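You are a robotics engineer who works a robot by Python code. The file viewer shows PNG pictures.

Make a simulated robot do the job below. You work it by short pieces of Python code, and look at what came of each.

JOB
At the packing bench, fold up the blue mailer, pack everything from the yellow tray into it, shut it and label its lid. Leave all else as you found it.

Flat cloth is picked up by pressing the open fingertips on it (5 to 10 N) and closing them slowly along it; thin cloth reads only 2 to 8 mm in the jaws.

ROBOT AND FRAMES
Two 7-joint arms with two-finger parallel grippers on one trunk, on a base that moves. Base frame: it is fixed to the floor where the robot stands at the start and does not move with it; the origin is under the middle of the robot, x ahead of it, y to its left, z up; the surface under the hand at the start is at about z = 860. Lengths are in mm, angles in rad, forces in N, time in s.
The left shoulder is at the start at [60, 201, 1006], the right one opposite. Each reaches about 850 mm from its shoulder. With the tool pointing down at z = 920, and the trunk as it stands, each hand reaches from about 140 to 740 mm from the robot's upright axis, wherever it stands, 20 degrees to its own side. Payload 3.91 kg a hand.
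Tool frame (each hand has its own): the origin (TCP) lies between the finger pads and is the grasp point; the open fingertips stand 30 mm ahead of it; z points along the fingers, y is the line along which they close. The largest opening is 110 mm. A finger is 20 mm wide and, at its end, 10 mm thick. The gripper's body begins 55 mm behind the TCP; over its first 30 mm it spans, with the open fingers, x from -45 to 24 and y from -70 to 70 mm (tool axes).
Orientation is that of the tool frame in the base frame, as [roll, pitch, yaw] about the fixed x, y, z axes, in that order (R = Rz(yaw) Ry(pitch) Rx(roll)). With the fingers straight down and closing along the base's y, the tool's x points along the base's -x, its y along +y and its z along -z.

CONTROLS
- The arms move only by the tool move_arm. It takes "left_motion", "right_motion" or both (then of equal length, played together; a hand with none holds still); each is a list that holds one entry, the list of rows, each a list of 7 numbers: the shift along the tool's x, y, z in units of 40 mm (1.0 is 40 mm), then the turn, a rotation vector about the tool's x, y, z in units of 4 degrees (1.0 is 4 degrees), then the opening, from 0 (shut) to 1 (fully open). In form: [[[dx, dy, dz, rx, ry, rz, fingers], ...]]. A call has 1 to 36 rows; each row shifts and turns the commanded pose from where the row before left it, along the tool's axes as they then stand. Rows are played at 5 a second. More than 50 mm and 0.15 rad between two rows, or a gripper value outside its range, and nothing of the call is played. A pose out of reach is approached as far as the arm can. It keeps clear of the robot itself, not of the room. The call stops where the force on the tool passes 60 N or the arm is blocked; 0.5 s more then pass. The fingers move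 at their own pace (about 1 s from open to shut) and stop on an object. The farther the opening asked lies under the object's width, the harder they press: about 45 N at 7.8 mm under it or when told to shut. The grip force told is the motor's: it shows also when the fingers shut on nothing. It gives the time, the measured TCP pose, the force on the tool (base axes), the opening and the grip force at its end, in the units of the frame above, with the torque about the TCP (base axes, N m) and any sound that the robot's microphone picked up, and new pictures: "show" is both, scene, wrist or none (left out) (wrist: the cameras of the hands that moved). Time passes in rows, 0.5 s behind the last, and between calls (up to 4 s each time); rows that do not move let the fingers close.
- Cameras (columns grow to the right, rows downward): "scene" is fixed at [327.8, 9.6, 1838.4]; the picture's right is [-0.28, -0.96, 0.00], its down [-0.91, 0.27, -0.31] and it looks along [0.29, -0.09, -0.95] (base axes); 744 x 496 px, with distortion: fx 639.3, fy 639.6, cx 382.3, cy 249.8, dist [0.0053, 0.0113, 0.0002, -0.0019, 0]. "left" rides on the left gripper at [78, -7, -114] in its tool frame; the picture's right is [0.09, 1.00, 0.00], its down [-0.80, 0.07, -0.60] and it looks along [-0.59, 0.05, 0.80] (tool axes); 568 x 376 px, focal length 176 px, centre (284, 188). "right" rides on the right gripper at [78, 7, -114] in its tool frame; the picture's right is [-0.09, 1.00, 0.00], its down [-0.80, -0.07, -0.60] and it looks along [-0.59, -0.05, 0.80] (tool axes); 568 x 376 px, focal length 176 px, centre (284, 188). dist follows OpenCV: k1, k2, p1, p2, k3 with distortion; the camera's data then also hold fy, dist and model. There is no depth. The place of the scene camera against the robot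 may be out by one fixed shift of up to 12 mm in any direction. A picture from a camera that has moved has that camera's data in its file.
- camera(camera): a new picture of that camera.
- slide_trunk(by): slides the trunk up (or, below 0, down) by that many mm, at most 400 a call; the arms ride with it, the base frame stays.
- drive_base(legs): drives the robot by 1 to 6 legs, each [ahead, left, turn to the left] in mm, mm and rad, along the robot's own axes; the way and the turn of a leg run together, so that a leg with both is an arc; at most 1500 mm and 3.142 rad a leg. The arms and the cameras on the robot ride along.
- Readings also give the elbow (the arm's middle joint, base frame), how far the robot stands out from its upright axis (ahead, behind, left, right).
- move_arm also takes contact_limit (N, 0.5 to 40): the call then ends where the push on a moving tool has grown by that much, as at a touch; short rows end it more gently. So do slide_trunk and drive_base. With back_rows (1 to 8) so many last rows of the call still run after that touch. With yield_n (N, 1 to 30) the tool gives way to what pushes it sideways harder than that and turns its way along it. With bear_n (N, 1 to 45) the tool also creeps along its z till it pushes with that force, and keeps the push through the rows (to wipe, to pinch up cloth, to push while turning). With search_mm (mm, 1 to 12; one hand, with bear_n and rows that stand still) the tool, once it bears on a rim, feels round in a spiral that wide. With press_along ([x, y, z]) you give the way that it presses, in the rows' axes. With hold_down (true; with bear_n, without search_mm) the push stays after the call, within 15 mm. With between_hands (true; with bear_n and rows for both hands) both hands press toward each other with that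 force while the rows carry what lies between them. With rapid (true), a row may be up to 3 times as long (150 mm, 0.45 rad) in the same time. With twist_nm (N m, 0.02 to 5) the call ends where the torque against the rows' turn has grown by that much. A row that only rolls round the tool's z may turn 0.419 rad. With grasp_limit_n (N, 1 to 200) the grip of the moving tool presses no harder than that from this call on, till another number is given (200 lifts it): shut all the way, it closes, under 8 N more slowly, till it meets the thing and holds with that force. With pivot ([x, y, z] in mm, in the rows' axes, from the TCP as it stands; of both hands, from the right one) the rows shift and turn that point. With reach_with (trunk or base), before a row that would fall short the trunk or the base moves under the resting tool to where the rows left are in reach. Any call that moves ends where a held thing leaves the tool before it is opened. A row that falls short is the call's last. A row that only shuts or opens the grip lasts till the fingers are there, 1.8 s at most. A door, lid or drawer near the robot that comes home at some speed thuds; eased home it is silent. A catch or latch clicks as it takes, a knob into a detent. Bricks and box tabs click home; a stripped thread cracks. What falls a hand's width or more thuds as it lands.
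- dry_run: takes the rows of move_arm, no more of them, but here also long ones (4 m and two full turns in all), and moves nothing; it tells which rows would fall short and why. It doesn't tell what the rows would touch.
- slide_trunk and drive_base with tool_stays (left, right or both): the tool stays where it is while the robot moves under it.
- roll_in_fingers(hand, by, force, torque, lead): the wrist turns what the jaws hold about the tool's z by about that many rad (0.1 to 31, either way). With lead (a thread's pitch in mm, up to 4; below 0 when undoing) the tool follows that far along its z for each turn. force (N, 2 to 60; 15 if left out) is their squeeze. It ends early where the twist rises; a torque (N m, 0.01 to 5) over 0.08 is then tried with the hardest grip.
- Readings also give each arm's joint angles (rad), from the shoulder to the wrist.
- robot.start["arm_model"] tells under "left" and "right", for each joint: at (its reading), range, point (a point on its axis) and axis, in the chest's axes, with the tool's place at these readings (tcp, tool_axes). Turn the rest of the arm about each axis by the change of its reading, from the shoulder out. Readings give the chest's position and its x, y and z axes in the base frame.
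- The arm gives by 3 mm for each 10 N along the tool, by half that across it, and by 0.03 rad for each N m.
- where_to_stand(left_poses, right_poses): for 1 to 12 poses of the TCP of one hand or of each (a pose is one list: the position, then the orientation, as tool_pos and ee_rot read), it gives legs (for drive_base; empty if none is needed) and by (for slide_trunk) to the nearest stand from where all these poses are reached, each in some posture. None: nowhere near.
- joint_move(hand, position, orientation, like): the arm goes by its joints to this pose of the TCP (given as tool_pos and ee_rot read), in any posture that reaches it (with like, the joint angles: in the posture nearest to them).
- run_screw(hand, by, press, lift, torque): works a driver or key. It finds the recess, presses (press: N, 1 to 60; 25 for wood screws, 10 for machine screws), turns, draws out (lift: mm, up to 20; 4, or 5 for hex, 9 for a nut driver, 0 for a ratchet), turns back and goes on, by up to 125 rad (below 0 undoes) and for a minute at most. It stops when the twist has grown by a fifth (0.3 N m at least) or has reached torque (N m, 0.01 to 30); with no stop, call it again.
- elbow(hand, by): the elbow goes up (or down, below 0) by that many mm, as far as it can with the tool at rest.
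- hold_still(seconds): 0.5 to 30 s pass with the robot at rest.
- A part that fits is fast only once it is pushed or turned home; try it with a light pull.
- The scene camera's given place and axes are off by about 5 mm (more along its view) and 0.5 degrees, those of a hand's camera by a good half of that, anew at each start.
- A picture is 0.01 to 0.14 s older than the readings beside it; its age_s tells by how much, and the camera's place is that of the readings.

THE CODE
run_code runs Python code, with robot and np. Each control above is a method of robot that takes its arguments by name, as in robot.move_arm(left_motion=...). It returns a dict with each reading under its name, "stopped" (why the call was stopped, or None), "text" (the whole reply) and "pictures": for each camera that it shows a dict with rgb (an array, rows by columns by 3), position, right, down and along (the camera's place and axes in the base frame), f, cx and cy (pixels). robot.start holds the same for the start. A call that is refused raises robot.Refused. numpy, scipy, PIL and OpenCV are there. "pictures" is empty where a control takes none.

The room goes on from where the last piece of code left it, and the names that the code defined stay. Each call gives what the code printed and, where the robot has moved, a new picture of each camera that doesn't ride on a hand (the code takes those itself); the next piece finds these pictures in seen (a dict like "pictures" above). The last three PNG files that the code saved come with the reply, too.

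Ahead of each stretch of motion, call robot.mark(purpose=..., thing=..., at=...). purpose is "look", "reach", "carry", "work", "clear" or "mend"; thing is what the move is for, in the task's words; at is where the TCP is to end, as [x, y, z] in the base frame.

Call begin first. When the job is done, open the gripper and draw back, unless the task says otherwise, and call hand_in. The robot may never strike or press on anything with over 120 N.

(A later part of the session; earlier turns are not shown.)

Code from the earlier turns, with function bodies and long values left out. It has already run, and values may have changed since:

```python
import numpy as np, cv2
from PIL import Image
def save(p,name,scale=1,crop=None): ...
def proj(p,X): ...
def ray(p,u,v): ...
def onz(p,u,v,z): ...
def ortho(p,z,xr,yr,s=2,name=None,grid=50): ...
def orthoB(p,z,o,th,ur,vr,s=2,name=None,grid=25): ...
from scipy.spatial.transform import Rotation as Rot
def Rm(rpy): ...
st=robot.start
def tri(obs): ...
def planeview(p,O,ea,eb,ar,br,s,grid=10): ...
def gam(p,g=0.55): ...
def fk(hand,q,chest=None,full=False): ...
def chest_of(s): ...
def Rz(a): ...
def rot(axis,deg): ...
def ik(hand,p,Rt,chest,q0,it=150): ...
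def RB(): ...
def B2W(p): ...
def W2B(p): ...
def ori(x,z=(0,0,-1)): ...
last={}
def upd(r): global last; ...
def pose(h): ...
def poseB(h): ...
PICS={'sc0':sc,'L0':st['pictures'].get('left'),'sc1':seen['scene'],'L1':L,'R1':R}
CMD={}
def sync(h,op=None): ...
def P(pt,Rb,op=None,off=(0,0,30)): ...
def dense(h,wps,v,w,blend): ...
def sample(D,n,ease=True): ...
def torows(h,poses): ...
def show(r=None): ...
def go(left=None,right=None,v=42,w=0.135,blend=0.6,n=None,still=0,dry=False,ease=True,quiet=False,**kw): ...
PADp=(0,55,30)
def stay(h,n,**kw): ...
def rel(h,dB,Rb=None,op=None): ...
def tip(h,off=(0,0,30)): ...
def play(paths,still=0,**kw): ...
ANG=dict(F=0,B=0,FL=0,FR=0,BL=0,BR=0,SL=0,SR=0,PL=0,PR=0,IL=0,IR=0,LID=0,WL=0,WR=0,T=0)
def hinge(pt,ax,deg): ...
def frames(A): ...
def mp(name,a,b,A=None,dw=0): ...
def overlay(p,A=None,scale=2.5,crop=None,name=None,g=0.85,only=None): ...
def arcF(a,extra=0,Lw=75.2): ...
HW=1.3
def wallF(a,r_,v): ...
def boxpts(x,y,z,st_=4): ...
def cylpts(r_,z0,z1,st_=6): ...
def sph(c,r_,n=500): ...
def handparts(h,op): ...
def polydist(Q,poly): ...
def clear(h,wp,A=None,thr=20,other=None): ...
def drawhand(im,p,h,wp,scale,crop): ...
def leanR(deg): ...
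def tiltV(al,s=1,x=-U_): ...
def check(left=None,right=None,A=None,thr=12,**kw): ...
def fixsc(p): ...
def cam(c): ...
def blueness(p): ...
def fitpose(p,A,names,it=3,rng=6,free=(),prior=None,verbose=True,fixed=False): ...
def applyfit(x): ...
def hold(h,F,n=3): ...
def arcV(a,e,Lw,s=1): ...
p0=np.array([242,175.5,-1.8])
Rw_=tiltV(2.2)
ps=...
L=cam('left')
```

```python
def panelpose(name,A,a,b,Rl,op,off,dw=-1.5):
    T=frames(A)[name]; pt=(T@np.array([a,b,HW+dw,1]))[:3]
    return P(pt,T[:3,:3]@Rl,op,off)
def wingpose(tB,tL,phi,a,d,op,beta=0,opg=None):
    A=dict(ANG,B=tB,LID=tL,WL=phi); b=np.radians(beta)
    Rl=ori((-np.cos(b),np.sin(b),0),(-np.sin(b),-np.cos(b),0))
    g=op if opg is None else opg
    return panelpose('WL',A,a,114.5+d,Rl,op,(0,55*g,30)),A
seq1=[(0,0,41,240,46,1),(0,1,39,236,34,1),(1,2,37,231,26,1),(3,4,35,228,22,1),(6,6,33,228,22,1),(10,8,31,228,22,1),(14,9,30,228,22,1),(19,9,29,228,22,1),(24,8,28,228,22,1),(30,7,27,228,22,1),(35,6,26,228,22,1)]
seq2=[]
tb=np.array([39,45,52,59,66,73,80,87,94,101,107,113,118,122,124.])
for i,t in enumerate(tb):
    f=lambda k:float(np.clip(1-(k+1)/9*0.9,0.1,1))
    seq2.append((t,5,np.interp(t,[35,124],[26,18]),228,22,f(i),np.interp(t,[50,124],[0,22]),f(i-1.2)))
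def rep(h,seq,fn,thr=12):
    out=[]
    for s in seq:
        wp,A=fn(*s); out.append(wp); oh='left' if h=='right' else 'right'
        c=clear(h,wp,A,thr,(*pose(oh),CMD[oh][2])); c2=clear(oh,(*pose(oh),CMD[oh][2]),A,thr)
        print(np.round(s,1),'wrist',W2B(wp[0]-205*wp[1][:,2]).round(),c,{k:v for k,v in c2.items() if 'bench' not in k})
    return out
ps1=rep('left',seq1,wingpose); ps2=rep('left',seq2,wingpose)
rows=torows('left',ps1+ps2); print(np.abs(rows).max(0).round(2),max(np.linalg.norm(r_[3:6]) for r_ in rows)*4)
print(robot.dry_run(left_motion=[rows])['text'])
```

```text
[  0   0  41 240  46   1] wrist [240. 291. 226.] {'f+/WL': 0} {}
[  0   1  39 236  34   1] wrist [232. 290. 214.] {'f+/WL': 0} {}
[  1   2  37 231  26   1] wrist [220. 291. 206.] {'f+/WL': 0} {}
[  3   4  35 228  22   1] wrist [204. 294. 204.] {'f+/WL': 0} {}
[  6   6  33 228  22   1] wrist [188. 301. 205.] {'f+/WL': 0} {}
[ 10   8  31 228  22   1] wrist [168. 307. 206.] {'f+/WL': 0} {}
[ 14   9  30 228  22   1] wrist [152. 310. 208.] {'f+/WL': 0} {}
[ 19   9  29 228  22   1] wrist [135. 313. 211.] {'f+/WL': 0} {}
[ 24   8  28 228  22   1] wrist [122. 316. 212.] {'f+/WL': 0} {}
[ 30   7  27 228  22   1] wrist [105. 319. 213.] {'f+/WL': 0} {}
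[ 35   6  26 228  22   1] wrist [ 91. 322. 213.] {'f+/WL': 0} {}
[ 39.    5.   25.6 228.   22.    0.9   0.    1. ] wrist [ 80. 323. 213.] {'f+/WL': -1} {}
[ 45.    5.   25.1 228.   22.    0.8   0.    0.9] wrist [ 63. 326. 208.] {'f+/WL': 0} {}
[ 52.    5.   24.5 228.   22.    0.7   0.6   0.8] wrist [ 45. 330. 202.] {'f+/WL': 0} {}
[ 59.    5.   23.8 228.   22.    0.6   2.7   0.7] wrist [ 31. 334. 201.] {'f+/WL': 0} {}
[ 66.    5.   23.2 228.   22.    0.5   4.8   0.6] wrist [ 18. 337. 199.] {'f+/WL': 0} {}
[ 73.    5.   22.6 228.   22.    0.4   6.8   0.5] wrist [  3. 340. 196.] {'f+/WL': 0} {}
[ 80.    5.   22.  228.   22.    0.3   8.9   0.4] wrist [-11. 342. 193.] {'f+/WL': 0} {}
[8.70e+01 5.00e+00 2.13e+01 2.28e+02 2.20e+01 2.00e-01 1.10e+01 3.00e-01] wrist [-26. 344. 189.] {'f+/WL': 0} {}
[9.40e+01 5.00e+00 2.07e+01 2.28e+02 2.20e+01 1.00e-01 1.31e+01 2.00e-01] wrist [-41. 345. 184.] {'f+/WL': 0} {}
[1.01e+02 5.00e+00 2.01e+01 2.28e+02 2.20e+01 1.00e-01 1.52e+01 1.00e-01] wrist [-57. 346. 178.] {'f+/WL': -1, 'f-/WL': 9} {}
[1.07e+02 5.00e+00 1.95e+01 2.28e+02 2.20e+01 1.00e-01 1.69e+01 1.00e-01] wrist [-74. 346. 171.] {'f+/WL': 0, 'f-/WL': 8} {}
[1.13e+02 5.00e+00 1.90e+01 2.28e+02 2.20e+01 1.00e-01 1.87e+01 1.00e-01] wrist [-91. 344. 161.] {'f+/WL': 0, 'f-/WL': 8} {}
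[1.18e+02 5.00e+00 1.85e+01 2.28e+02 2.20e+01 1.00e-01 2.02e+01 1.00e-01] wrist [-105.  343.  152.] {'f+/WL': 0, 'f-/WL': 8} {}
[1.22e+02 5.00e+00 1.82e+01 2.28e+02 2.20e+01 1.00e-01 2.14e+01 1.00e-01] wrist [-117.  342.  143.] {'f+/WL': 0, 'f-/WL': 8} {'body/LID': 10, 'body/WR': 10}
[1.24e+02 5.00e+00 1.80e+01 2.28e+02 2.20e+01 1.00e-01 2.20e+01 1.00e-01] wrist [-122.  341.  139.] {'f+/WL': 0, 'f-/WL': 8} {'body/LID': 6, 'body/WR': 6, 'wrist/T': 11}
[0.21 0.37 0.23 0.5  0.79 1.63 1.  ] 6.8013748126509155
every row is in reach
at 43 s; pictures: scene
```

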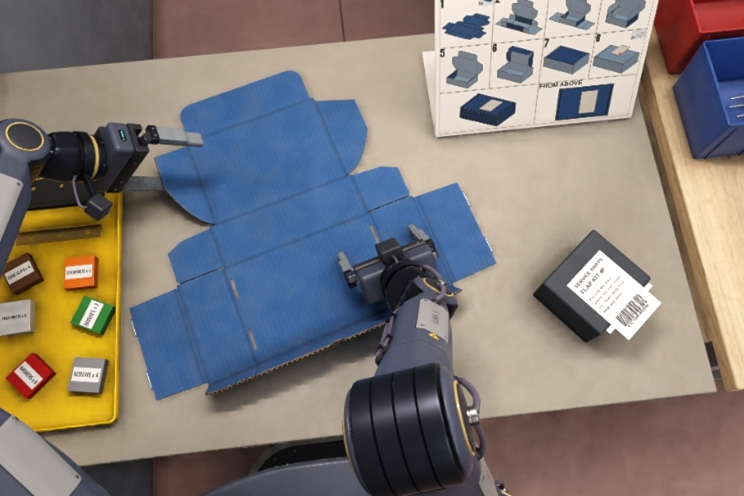

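```python
robot.mark(purpose='work',thing='blue mailer back wall and lid',at=ps2[-1][0].round().tolist())
r=play({'left':ps1},still=2)
L=cam('left'); sc=cam('scene'); A=dict(ANG,B=35,LID=6,WL=26)
overlay(L,A,name='l.png',scale=2.5); overlay(sc,A,scale=3.5,crop=(110,40,510,420),name='s.png')
```

```text
left tip [159.4 113.8 135.3] z [ 0.288 -0.897 -0.336] x [-0.76  0.   -0.65] F [ 2.2  2.2 -0.3] M [ 0.07 -0.06  0.07] w 109.6 g 0.0 err [0.5 2.9 0.4] q [ 0.95  0.69  1.02  1.81  0.55  0.45 -0.96]
right tip [  24.  -114.9    9.9] z [ 0.691 -0.    -0.723] x [-0.72  0.   -0.69] F [-2.4 -1.3 38.6] M [-0.11 -0.46 -0.16] w 110.2 g 0.0 err [ 0.3 -0.4 12.5] q [-0.95  0.71 -0.98  2.24 -0.8  -0.42  0.78]
t 45.6 stopped: None ["left joints allow a turn about the tool's z of: [3.316, -4.363]"]
at 46 s; pictures: scene, l.png, s.png
```

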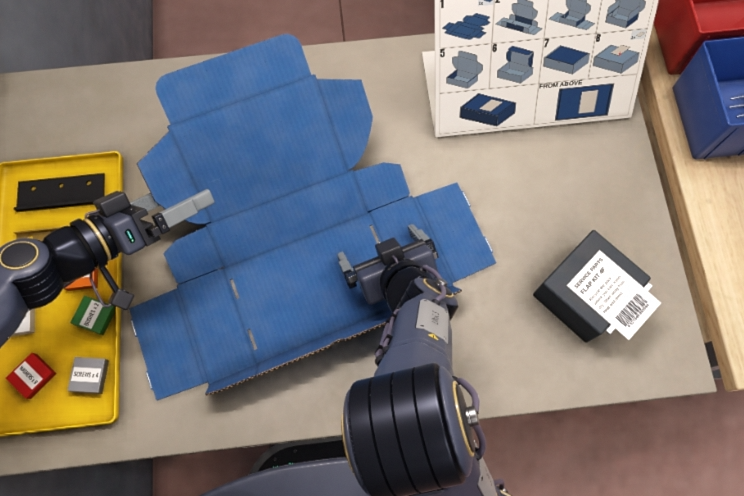

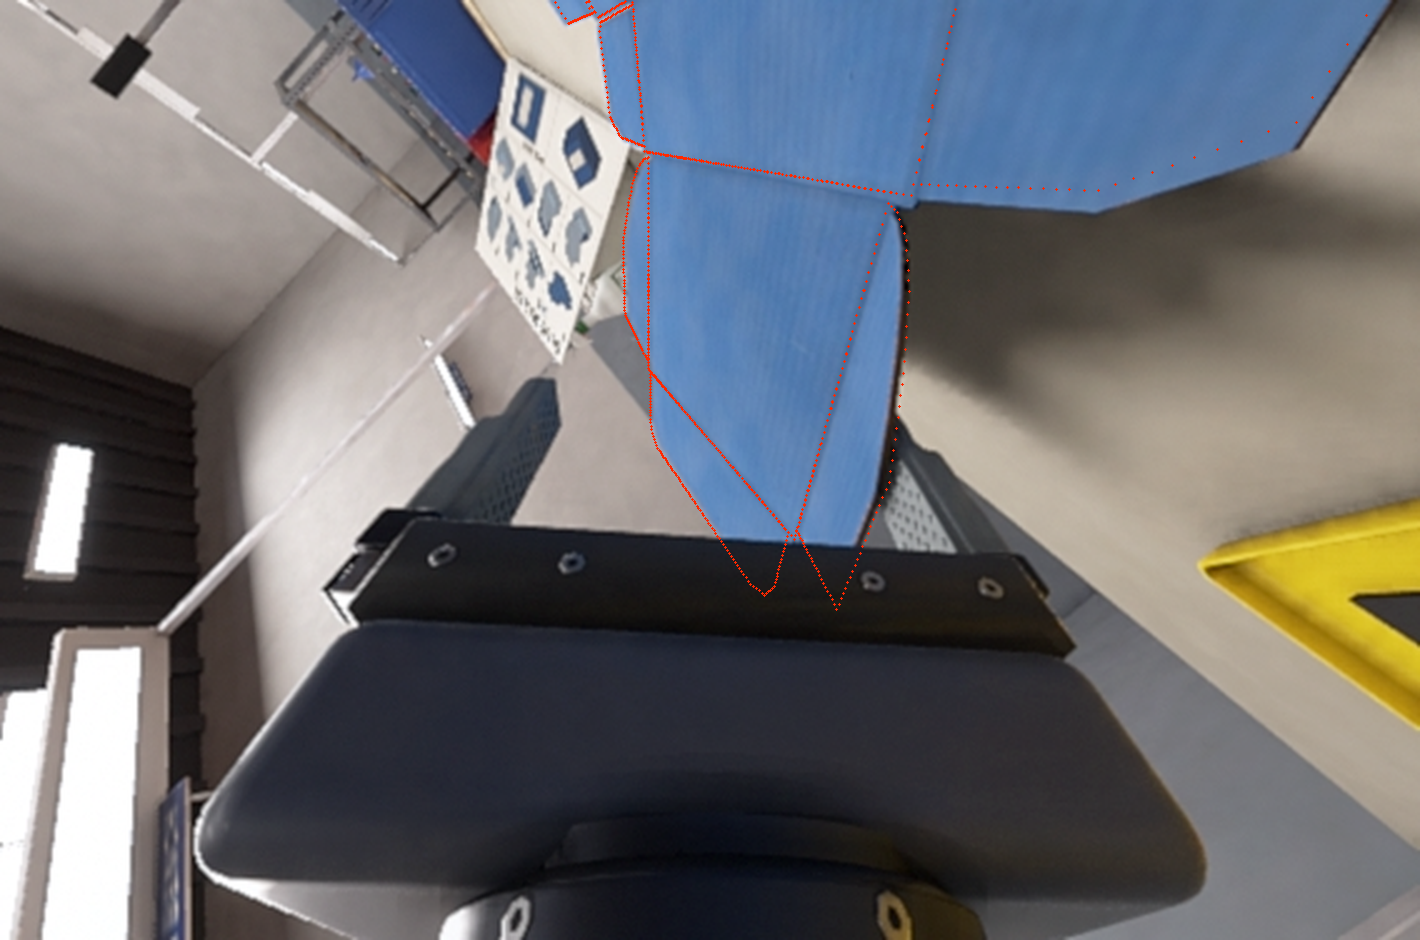

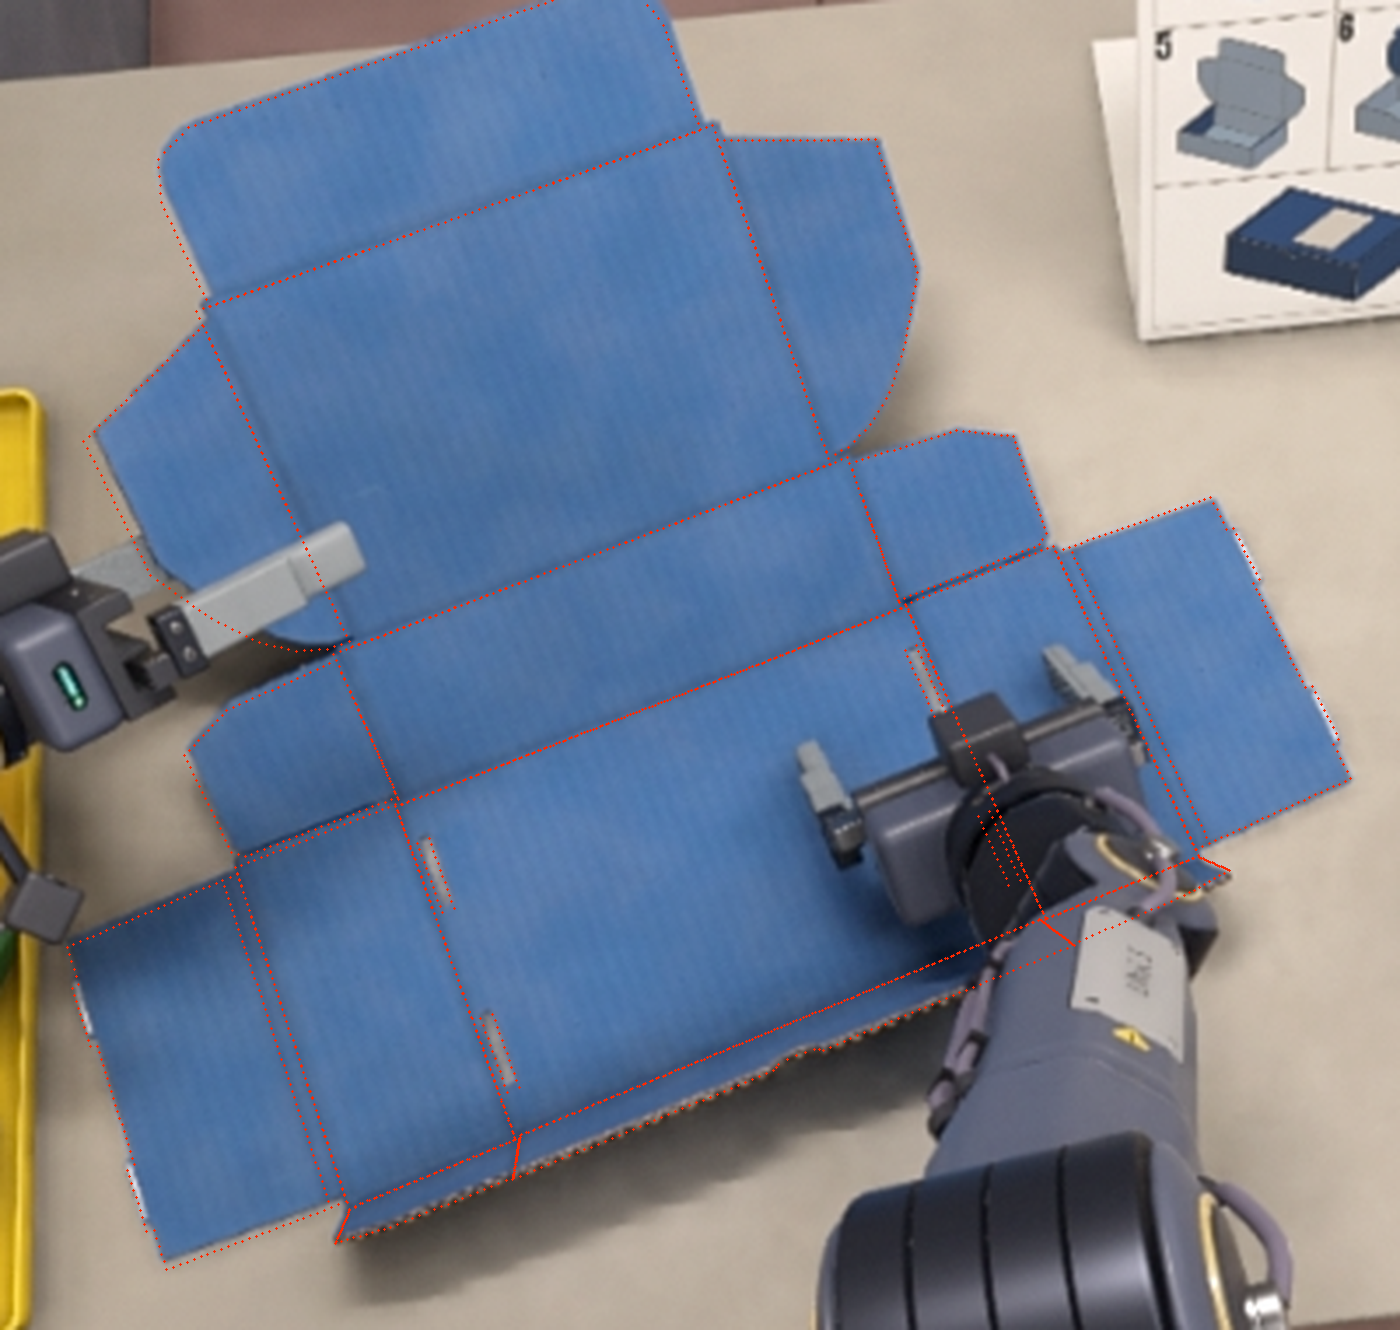

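```python
r=play({'left':ps2},still=3)
L=cam('left'); sc=cam('scene'); A=dict(ANG,B=124,LID=5,WL=18)
overlay(L,A,name='l.png',scale=2.5); overlay(sc,A,scale=3.5,crop=(110,140,510,460),name='s.png'); print(W2B(last['left_elbow']))
```

```text
left tip [146.4 111.1 142.9] z [ 0.32  -0.898 -0.303] x [-0.67  0.01 -0.74] F [ 1.5  1.  -2.4] M [ 0.03 -0.02  0.06] w 77.3 g 1.7 err [165.  -22.6  35.9] q [ 1.04  0.7   1.14  1.89  0.56  0.37 -1.09]
right tip [  25.1 -115.9   11.4] z [ 0.698  0.008 -0.716] x [-0.72  0.01 -0.7 ] F [-1.3 -1.2  5.1] M [ 0.23 -0.08  0.01] w 110.1 g 0.0 err [ 1.2 -1.7 13.8] q [-0.96  0.7  -0.99  2.25 -0.79 -0.42  0.77]
t 46.5 stopped: stopped in row 3 (left hand): the arm was blocked (hand on something outside); the commanded pose is now the measured one ["left joints allow a turn about the tool's z of: [3.316, -4.538]", 'the left forearm leant on something, up to 41 N', 'stops so far: 1', 'stopped in row 3 (left hand): the arm was blocked (hand on something outside); the commanded pose is now the measured one']
[-125.30433461  541.5423569   325.2       ]
at 47 s; pictures: scene, l.png, s.png
```

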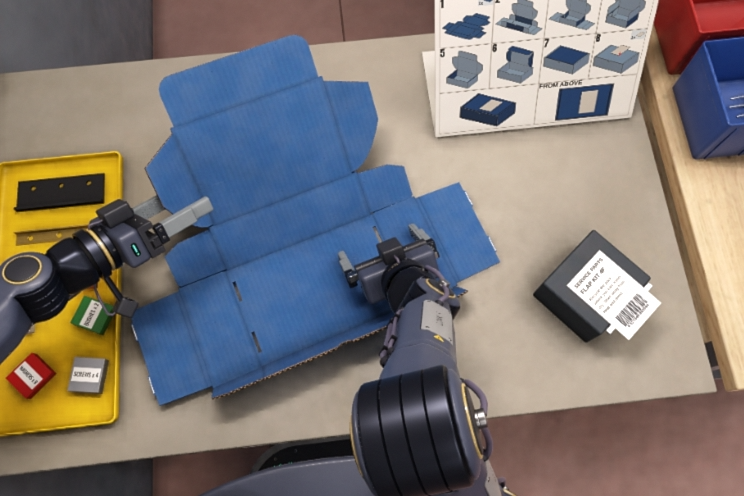

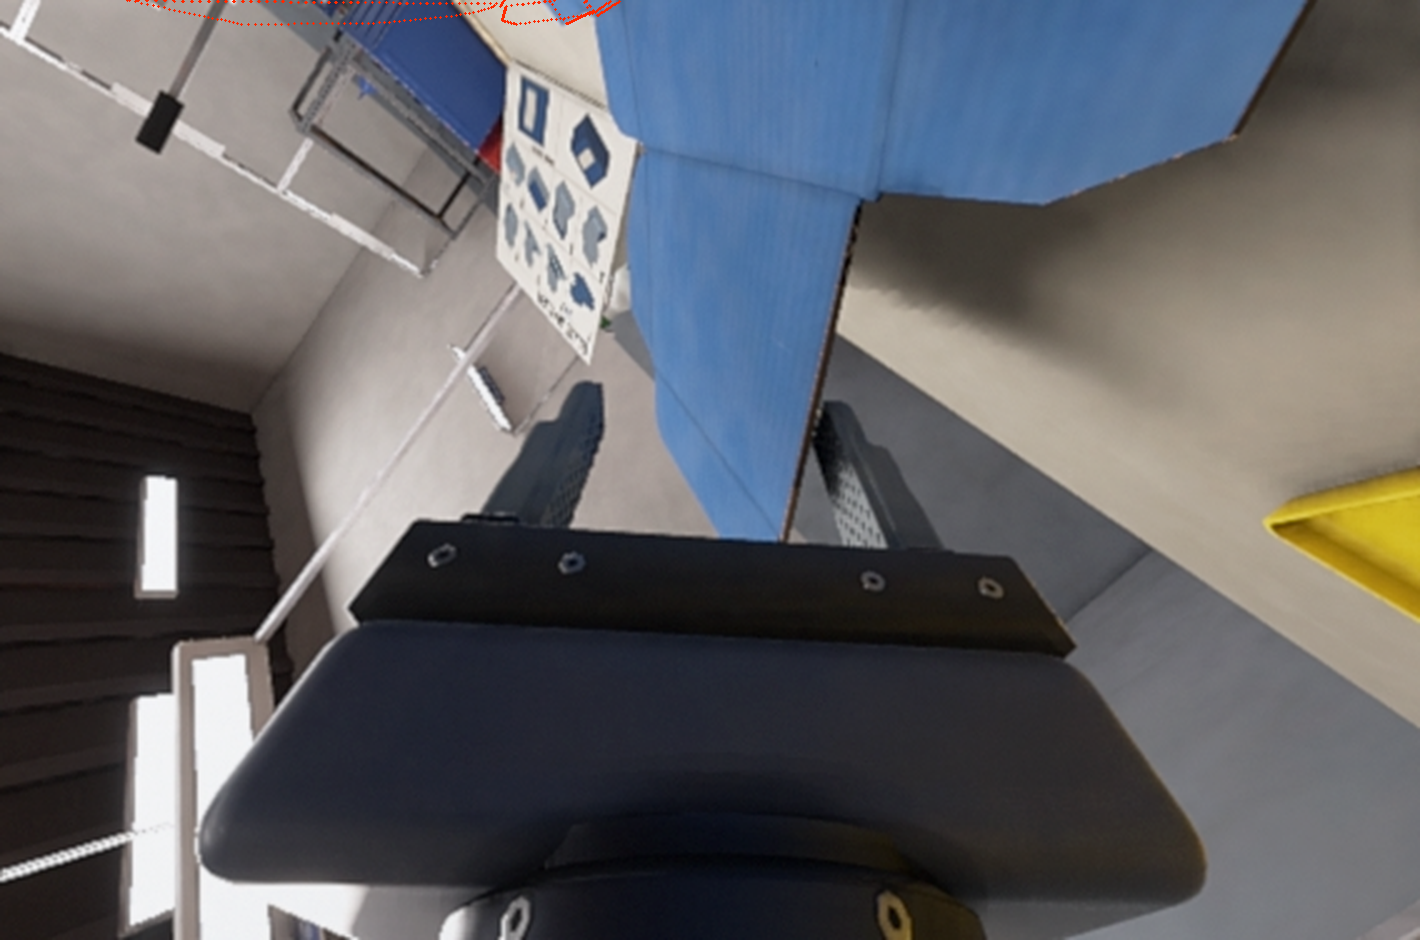

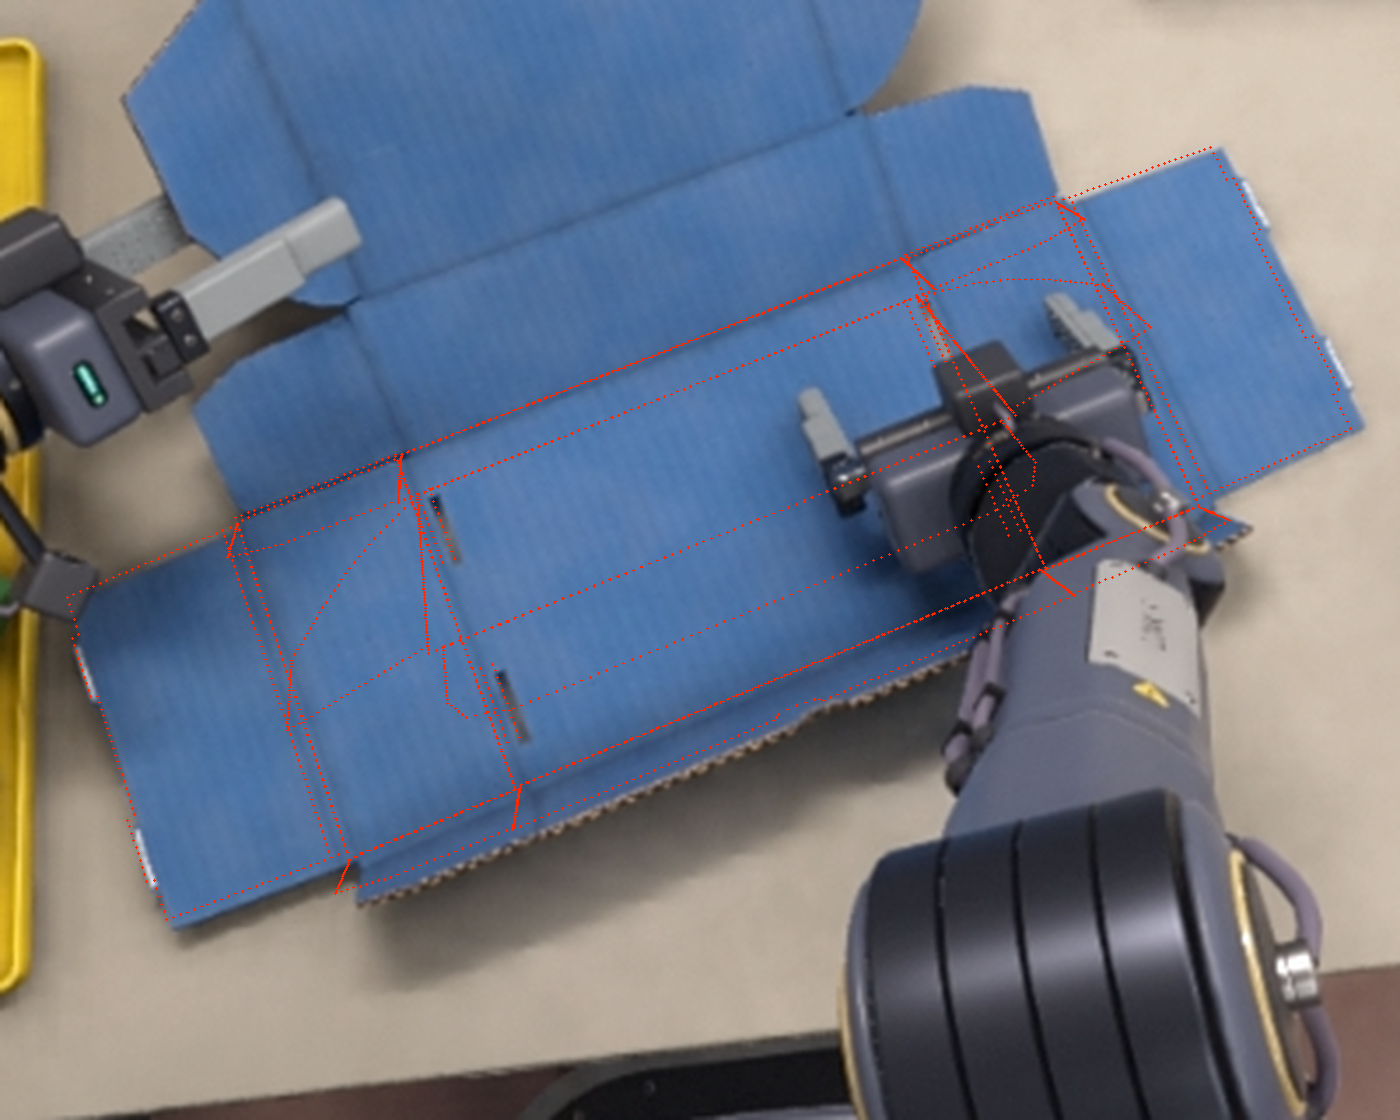

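```python
sync('left',last['left_grip_width']/110); sync('right')
L0=st['pictures']['left']; L1=PICS['L1']
for p,uv in ((L0,(1170,268)),(L0,(975,500)),(L1,(1175,0)),(L1,(950,455))):
    print(onz(p,uv[0]/2.5,uv[1]/2.5,860).round())
print('elbow',last['left_elbow'],last['robot x, y, heading'],last['stands out'],last['chest position'])
ch=chest_of(last); t,Rc,pts,axs=fk('left',last['left_joint angles'],ch,True); print(pts.round())
def stretch(p): 
    im=p['rgb'].astype(float); return np.clip((im-60)*2.6,0,255).astype(np.uint8)
Image.fromarray(np.hstack([stretch(L0),stretch(L1)])).resize((1704,564)).save('w.png')
save(gam(PICS['R1']),'r.png',6,(400,200,568,376))
```

```text
[471. 611. 860.]
[684. 570. 860.]
[607. 592. 860.]
[889. 546. 860.]
elbow [420.5, 564.4, 1184.8] [174.9, 132.8, -0.158] [581.0, 287.0, 547.0, 299.0] [178.0, 128.9, 1004.8]
[[ 259.  264.  854.]
 [ 268.  318. 1005.]
 [ 313.  391. 1059.]
 [ 419.  562. 1183.]
 [ 489.  501. 1149.]
 [ 639.  370. 1074.]
 [ 668.  310. 1053.]]
at 47 s; pictures: w.png, r.png
```

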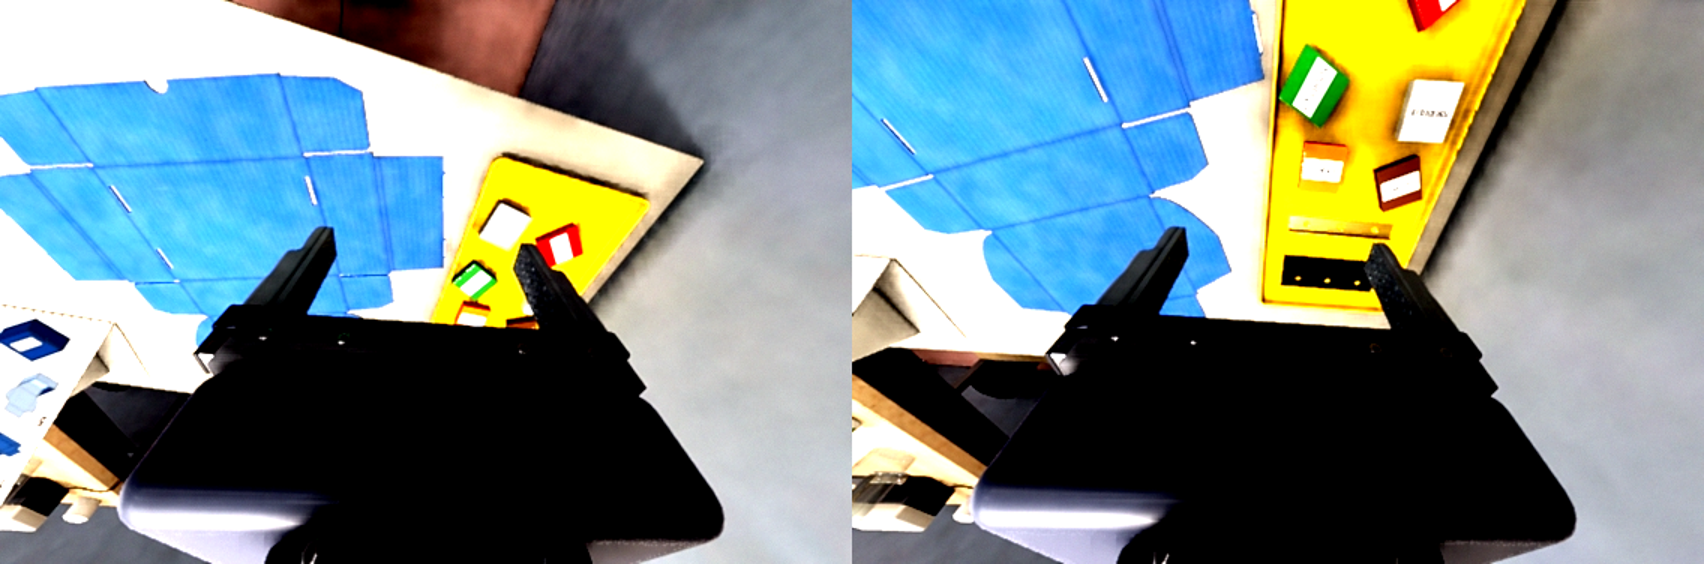

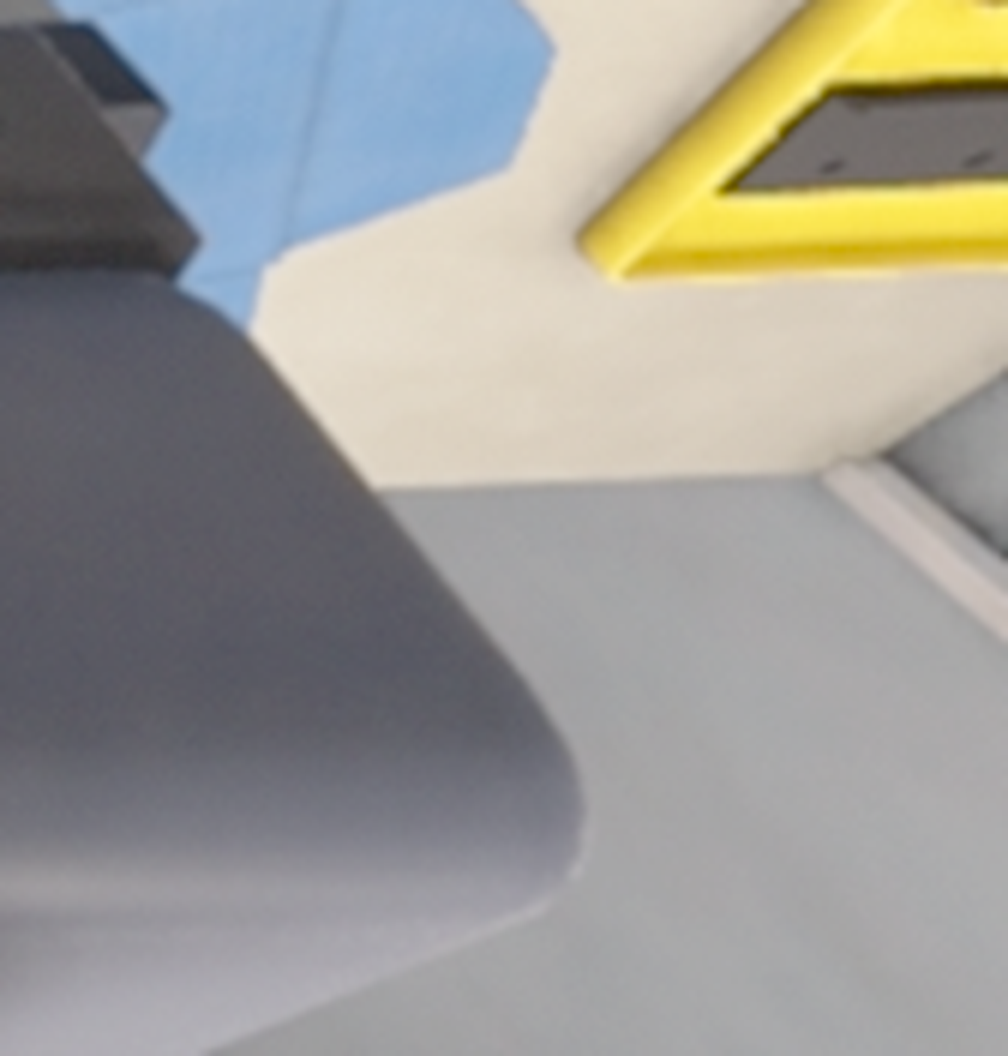

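```python
NW=np.array([0.170,0.985,0])
def wallgap(e): return 628-NW@np.array(e)
def track(h,poses,q0=None,ch=None,p0=None):
    ch=ch or chest_of(last); q=np.array(last[h+'_joint angles'] if q0 is None else q0,float); out=[]
    pp,Rp=fk(h,q,ch)
    for p,Rt,_ in poses:
        rv=Rot.from_matrix(Rp.T@Rt).as_rotvec()
        for f in (0.5,1):
            q,ep,er,pts=ik(h,pp+(p-pp)*f,Rp@Rot.from_rotvec(rv*f).as_matrix(),ch,q,40)
        pp,Rp=p,Rt; out.append((q.copy(),pts[3],ep))
    return out
o=track('left',ps1,[0.32,0.83,0.31,1.09,0.26,1.1,0.01]); print(o[-1][0].round(2),o[-1][1].round(),'real [0.95 0.69 1.02 1.81 0.55 0.45 -0.96]')
print(wallgap(last['left_elbow']))
sc=cam('scene'); x=fitpose(sc,dict(ANG,B=36,LID=6,WL=38),['SL','SR','IL','IR','BL','BR','WR','T'],free=('B','LID'))
```

```text
[ 0.93  0.67  0.98  1.81  0.62  0.47 -1.01] [ 432.  543. 1197.] real [0.95 0.69 1.02 1.81 0.55 0.45 -0.96]
0.5810000000000173
fit 253 pts du,dv,dth [-0.86 -4.12 -0.53] {'B': np.float64(42.3), 'LID': np.float64(1.8)} med 0.59
at 47 s; pictures: none, as the robot has not moved
```

```python
def elbowed(h,by):
    ch=chest_of(last); q=np.array(last[h+'_joint angles'],float); p,Rt,pts,axs=fk(h,q,ch,True); z0=pts[3][2]
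    for k in range(300):
        t,Rc,pts,axs=fk(h,q,ch,True)
        if (pts[3][2]-z0-by)*np.sign(by)>0: break
        J=np.vstack([np.cross(axs,t-pts).T/300.,axs.T]); n=np.linalg.svd(J)[2][-1]
        dz=sum(n[i]*np.cross(axs[i],pts[3]-pts[i])[2] for i in range(3))
        q=ik(h,p,Rt,ch,q+0.02*n*np.sign(dz*by),20)[0]
    return q,pts[3]
def mkseq2(be,t0=42,tend=124):
    s=[]; tb=np.linspace(t0+4,tend,15); tb[-2]+=2.5
    for i,t in enumerate(tb):
        f=lambda k:float(np.clip(0.7-(k+1)/8*0.6,0.1,0.7))
        s.append((t,5,np.interp(t,[42,124],[26,16]),226,24,f(i),np.interp(t,[42,110],[0,be]),f(i-1.2)))
    return s
for by in (0,60,100):
    q,e=elbowed('left',by) if by else (last['left_joint angles'],last['left_elbow'])
    for be in (22,40,55):
        ps=[wingpose(*s)[0] for s in mkseq2(be)]
        o=track('left',ps,q)
        print(by,be,np.round(e),'gap',[int(wallgap(a[1])) for a in o[::2]],'q',o[-1][0].round(2),'err',round(max(a[2] for a in o),1))
```

```text
0 22 [ 420.  564. 1185.] gap [-5, -17, -27, -35, -41, -47, -55, -65] q [ 1.58  1.1   1.49  2.54 -0.13 -0.12 -2.07] err 0.2
0 40 [ 420.  564. 1185.] gap [-1, -1, 1, 8, 17, 30, 33, 4] q [ 1.53  0.55  1.64  2.63  0.07 -0.36 -1.75] err 0.2
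0 55 [ 420.  564. 1185.] gap [1, 12, 27, 50, 82, 124, 125, 103] q [ 1.8   0.17  2.12  2.6  -2.51  0.34  1.31] err 0.2
60 22 [ 416.  507. 1244.] gap [51, 47, 45, 46, 48, 52, 114, 414] q [-0.72  1.17 -1.52  2.57  2.1   1.99 -2.98] err 47.7
60 40 [ 416.  507. 1244.] gap [54, 60, 69, 84, 106, 142, 173, 500] q [ 2.01 -1.23  1.29  2.63  2.09  1.83 -2.98] err 0.2
60 55 [ 416.  507. 1244.] gap [57, 69, 85, 106, 131, 161, 176, 133] q [-0.79 -0.1  -0.52  2.6   0.34 -0.29 -1.52] err 0.3
100 22 [ 418.  438. 1283.] gap [121, 120, 121, 123, 126, 130, 156, 414] q [-0.72  1.17 -1.52  2.57  2.1   1.99 -2.98] err 47.7
100 40 [ 418.  438. 1283.] gap [122, 125, 129, 135, 143, 151, 157, 151] q [ 0.47  0.01  0.35  2.62  2.19  0.63 -2.98] err 2.2
100 55 [ 418.  438. 1283.] gap [123, 128, 135, 143, 150, 154, 157, 147] q [-0.29 -0.08 -0.04  2.6   0.18 -0.27 -1.34] err 0.2
at 47 s; pictures: none, as the robot has not moved
```

```python
def oriY(y,z):
    z=np.array(z,float); z/=np.linalg.norm(z); y=np.array(y,float); y=y-z*(y@z); y/=np.linalg.norm(y)
    return np.column_stack([np.cross(y,z),y,z])
zc=poseB('left')[1][:,2]
def wp2(tB,f,d,op,opg,ze=(0.05,-0.8,-0.6),phi=32):
    A=dict(ANG,B=tB,LID=4,WL=phi); T=frames(A)['WL']
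    z=zc*(1-f)+np.array(ze)*f
    pt=(T@np.array([226,114.5+d,HW-1.5,1]))[:3]
    return P(pt,oriY(-T[:3,2],z),op,(0,55*opg,30)),A
def mk(ze,tend=124):
    s=[]; tb=np.r_[np.linspace(46,112,11),118,122,tend]
    for i,t in enumerate(tb):
        f=lambda k:float(np.clip(0.7-(k+1)/8*0.25,0.45,0.7))
        s.append((t,float(np.interp(t,[42,105],[0,1])),float(np.interp(t,[60,105],[22,10])),f(i),f(i-1.2)))
    return s
for by in (60,90):
    q,e=elbowed('left',by)
    for ze in ((0.05,-0.8,-0.6),(0.1,-0.65,-0.75),(-0.05,-0.7,-0.7)):
        ps=[wp2(*s,ze=ze)[0] for s in mk(ze)]
        o=track('left',ps,q)
        print(by,ze,'gap',[int(wallgap(a[1])) for a in o[::2]],'q',o[-1][0].round(2),'q6',[round(a[0][5],2) for a in o[::3]])
ze=(0.05,-0.72,-0.69)
ps2=rep('left',mk(ze),lambda *s:wp2(*s,ze=ze))
print(tip('left',(0,38.5,30)), W2B(ps2[0][0]+ps2[0][1]@[0,38.5,30]))
```

```text
60 (0.05, -0.8, -0.6) gap [59, 76, 92, 105, 116, 125, 130] q [ 0.84  0.1   0.76  2.24  0.78  0.73 -2.12] q6 [np.float64(0.59), np.float64(0.67), np.float64(0.74), np.float64(0.78), np.float64(0.74)]
60 (0.1, -0.65, -0.75) gap [61, 86, 108, 124, 135, 143, 149] q [ 0.54  0.02  0.64  2.21  0.46  0.65 -1.47] q6 [np.float64(0.58), np.float64(0.62), np.float64(0.68), np.float64(0.73), np.float64(0.66)]
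60 (-0.05, -0.7, -0.7) gap [61, 83, 100, 112, 120, 126, 131] q [ 0.64  0.12  0.66  2.12  0.48  0.82 -1.63] q6 [np.float64(0.6), np.float64(0.7), np.float64(0.82), np.float64(0.9), np.float64(0.83)]
90 (0.05, -0.8, -0.6) gap [103, 114, 124, 131, 137, 141, 143] q [ 0.42  0.08  0.32  2.24  0.83  0.76 -2.17] q6 [np.float64(0.75), np.float64(0.77), np.float64(0.81), np.float64(0.83), np.float64(0.77)]
90 (0.1, -0.65, -0.75) gap [104, 120, 133, 142, 147, 150, 152] q [ 0.19  0.02  0.28  2.21  0.47  0.65 -1.48] q6 [np.float64(0.73), np.float64(0.7), np.float64(0.71), np.float64(0.74), np.float64(0.66)]
90 (-0.05, -0.7, -0.7) gap [104, 118, 128, 135, 140, 143, 145] q [ 0.28  0.1   0.28  2.12  0.54  0.84 -1.69] q6 [np.float64(0.75), np.float64(0.79), np.float64(0.86), np.float64(0.93), np.float64(0.85)]
[46.   0.1 22.   0.7  0.7] wrist [ 72. 327. 215.] {'f+/WL': -1} {}
[52.6  0.2 22.   0.6  0.7] wrist [ 63. 325. 232.] {'f+/WL': -1} {}
[59.2  0.3 22.   0.6  0.6] wrist [ 54. 323. 247.] {'f+/WL': -1} {}
[65.8  0.4 20.5  0.6  0.6] wrist [ 46. 320. 260.] {'f+/WL': -1} {}
[72.4  0.5 18.7  0.5  0.6] wrist [ 38. 316. 271.] {'f+/WL': -1} {}
[79.   0.6 16.9  0.5  0.5] wrist [ 30. 312. 281.] {'f+/LID': 10, 'f+/WL': -1} {}
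[85.6  0.7 15.2  0.5  0.5] wrist [ 22. 307. 290.] {'f+/LID': 8, 'f+/WL': -1, 'body/WL': 7} {}
[92.2  0.8 13.4  0.4  0.5] wrist [ 14. 301. 296.] {'f+/LID': 5, 'f+/WL': -1, 'body/WL': 6} {}
[98.8  0.9 11.7  0.4  0.5] wrist [  7. 295. 301.] {'f+/LID': 3, 'f+/WL': 0, 'f-/WL': 11, 'body/WL': 8} {}
[105.4   1.   10.    0.4   0.4] wrist [ -2. 289. 303.] {'f+/LID': 1, 'f+/WL': 0, 'f-/WL': 3, 'body/WL': 11} {}
[112.    1.   10.    0.4   0.4] wrist [-18. 290. 296.] {'f+/LID': 1, 'f+/WL': 0, 'f-/WL': -1} {}
[118.    1.   10.    0.4   0.4] wrist [-31. 291. 287.] {'f+/LID': 1, 'f+/WL': 0, 'f-/WL': -1} {}
[122.    1.   10.    0.4   0.4] wrist [-40. 292. 281.] {'f+/LID': 1, 'f+/WL': 0, 'f-/WL': -1} {'body/LID': 11, 'body/WR': 11}
[124.    1.   10.    0.4   0.4] wrist [-44. 293. 277.] {'f+/LID': 1, 'f+/WL': 0, 'f-/WL': -1} {'body/LID': 6, 'body/WR': 6}
[171.9902473  128.06364747 119.68946241] [170.16419207 133.95193701 115.52633333]
at 47 s; pictures: none, as the robot has not moved
```

```python
robot.mark(purpose='mend',thing='left elbow clear of the wall',at=pose('left')[0].round().tolist())
r=upd(robot.elbow(hand='left',by=75)); show(r); print(wallgap(last['left_elbow']))
robot.mark(purpose='mend',thing='blue mailer floor (hold down)',at=pose('right')[0].round().tolist())
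r=hold('right',36,5)
sc=cam('scene'); x=fitpose(sc,dict(ANG,B=42,LID=3,WL=38),['SL','SR','IL','IR','BL','BR','WR','T'],free=('B','LID')); applyfit(x)
def mk(ze,tend=124):
    tb=np.r_[np.linspace(48,112,11),118,122,tend]
    return [(t,float(np.interp(t,[42,105],[0,1])),float(np.interp(t,[60,105],[20,12])),0.7,0.7) for t in tb]
ze=(0.05,-0.78,-0.62); zc=poseB('left')[1][:,2]
ps2=rep('left',mk(ze),lambda *s:wp2(*s,ze=ze))
o=track('left',ps2); print([int(wallgap(a[1])) for a in o])
print(tip('left',(0,38.5,30)), W2B(ps2[0][0]+ps2[0][1]@[0,38.5,30]))
print(robot.dry_run(left_motion=[torows('left',ps2)])['text'])
```

```text
left tip [147.5 114.4 143. ] z [ 0.325 -0.896 -0.304] x [-0.67  0.01 -0.74] F [ 2.5  2.  -1.8] M [ 0.09 -0.    0.11] w 77.3 g 0.6 err [1.  3.2 0.1] q [ 0.7   0.47  0.61  1.89  1.16  0.62 -1.53]
right tip [  25.  -112.7   13.2] z [ 0.694  0.007 -0.72 ] x [-0.72  0.   -0.69] F [-1.6 -1.1  5.8] M [ 0.3  -0.02  0.07] w 110.1 g 0.0 err [-0.   3.2  1.9] q [-0.96  0.7  -0.98  2.25 -0.8  -0.41  0.78]
t 47.8 stopped: None ['the left forearm leant on something, up to 36 N', 'hardest press of base, trunk or arm so far: 33 N', 'stops so far: 1']
70.39800000000002
left tip [146.4 115.3 140.5] z [ 0.324 -0.895 -0.306] x [-0.68  0.01 -0.74] F [ 0.1  3.8 -3.5] M [0.12 0.14 0.13] w 77.3 g 1.7 err [-0.1  4.1 -2.3] q [ 0.7   0.47  0.61  1.89  1.15  0.61 -1.52]
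right tip [  26.  -113.5    9.8] z [ 0.713  0.003 -0.701] x [-0.7   0.   -0.71] F [-4.1 -2.9 34.8] M [-0.09 -0.37 -0.04] w 109.7 g 0.2 err [0. 0. 0.] q [-0.96  0.74 -1.    2.26 -0.74 -0.48  0.74]
t 49.0 stopped: None ["right joints allow a turn about the tool's z of: [5.585, -4.887]", 'hardest press of base, trunk or arm so far: 33 N', 'stops so far: 1']
fit 255 pts du,dv,dth [-3.89 -3.14  0.34] {'B': np.float64(42.0), 'LID': np.float64(4.4)} med 0.48
[48.   0.1 20.   0.7  0.7] wrist [ 71. 325. 219.] {'f+/WL': 0} {}
[54.4  0.2 20.   0.7  0.7] wrist [ 61. 324. 233.] {'f+/WL': 0} {}
[60.8  0.3 19.9  0.7  0.7] wrist [ 51. 323. 246.] {'f+/WL': 0} {}
[67.2  0.4 18.7  0.7  0.7] wrist [ 41. 321. 257.] {'f+/WL': 0} {}
[73.6  0.5 17.6  0.7  0.7] wrist [ 31. 319. 266.] {'f+/WL': 0} {}
[80.   0.6 16.4  0.7  0.7] wrist [ 21. 316. 274.] {'f+/LID': 10, 'f+/WL': 0} {}
[86.4  0.7 15.3  0.7  0.7] wrist [ 11. 313. 280.] {'f+/LID': 8, 'f+/WL': 0, 'body/WL': 11} {}
[92.8  0.8 14.2  0.7  0.7] wrist [  1. 311. 284.] {'f+/LID': 7, 'f+/WL': 0, 'body/WL': 8} {}
[99.2  0.9 13.   0.7  0.7] wrist [ -8. 307. 286.] {'f+/LID': 5, 'f+/WL': 0, 'body/WL': 10} {}
[105.6   1.   12.    0.7   0.7] wrist [-17. 305. 287.] {'f+/LID': 4, 'f+/WL': 0} {}
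[112.    1.   12.    0.7   0.7] wrist [-33. 307. 278.] {'f+/LID': 4, 'f+/WL': 0} {}
[118.    1.   12.    0.7   0.7] wrist [-46. 308. 268.] {'f+/LID': 4, 'f+/WL': 0} {}
[122.    1.   12.    0.7   0.7] wrist [-54. 310. 261.] {'f+/LID': 4, 'f+/WL': 0} {'body/LID': 10, 'body/WR': 11}
[124.    1.   12.    0.7   0.7] wrist [-58. 310. 257.] {'f+/LID': 4, 'f+/WL': 0} {'body/LID': 6, 'body/WR': 6}
[72, 81, 89, 97, 104, 111, 118, 123, 128, 132, 137, 140, 141, 141]
[176.51239585 134.55615069 117.26448341] [166.95859827 132.25584082 117.91603341]
every row is in reach
at 49 s; hardest press of base, trunk or arm so far: 33 N; pictures: scene
```

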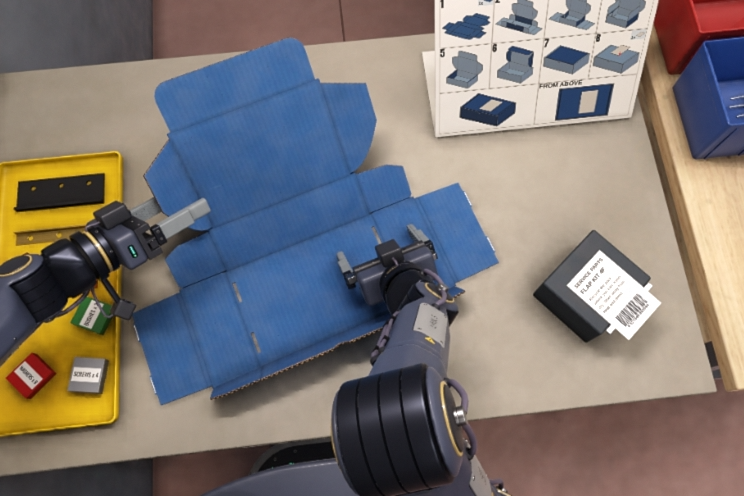

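```python
robot.mark(purpose='work',thing='blue mailer back wall and lid',at=ps2[-1][0].round().tolist())
r=play({'left':ps2},still=4)
L=cam('left'); sc=cam('scene'); A=dict(ANG,B=124,LID=4,WL=32)
overlay(L,A,name='l.png',scale=2.5); overlay(sc,A,scale=3.5,crop=(110,140,510,460),name='s.png'); print(wallgap(last['left_elbow']))
```

```text
left tip [-47.  132.2 111.5] z [ 0.049 -0.784 -0.619] x [ 0.11  0.62 -0.78] F [1.  2.3 1.2] M [-0.03 -0.03  0.08] w 77.1 g 0.3 err [-0.7  5.6  0.5] q [ 0.67  0.02  0.6   2.31  0.82  0.74 -2.11]
right tip [  30.9 -108.4   11.4] z [ 0.718  0.    -0.696] x [-0.7   0.   -0.72] F [ 0.5 -0.5 34.8] M [-0.09 -0.51 -0.01] w 110.2 g 0.0 err [ 1.5  2.  13. ] q [-0.96  0.75 -1.    2.26 -0.73 -0.49  0.74]
t 52.7 stopped: None ["left joints allow a turn about the tool's z of: [0.873, -5.061]", 'hardest press of base, trunk or arm so far: 33 N', 'stops so far: 1']
148.16650000000004
at 53 s; hardest press of base, trunk or arm so far: 33 N; pictures: scene, l.png, s.png
```

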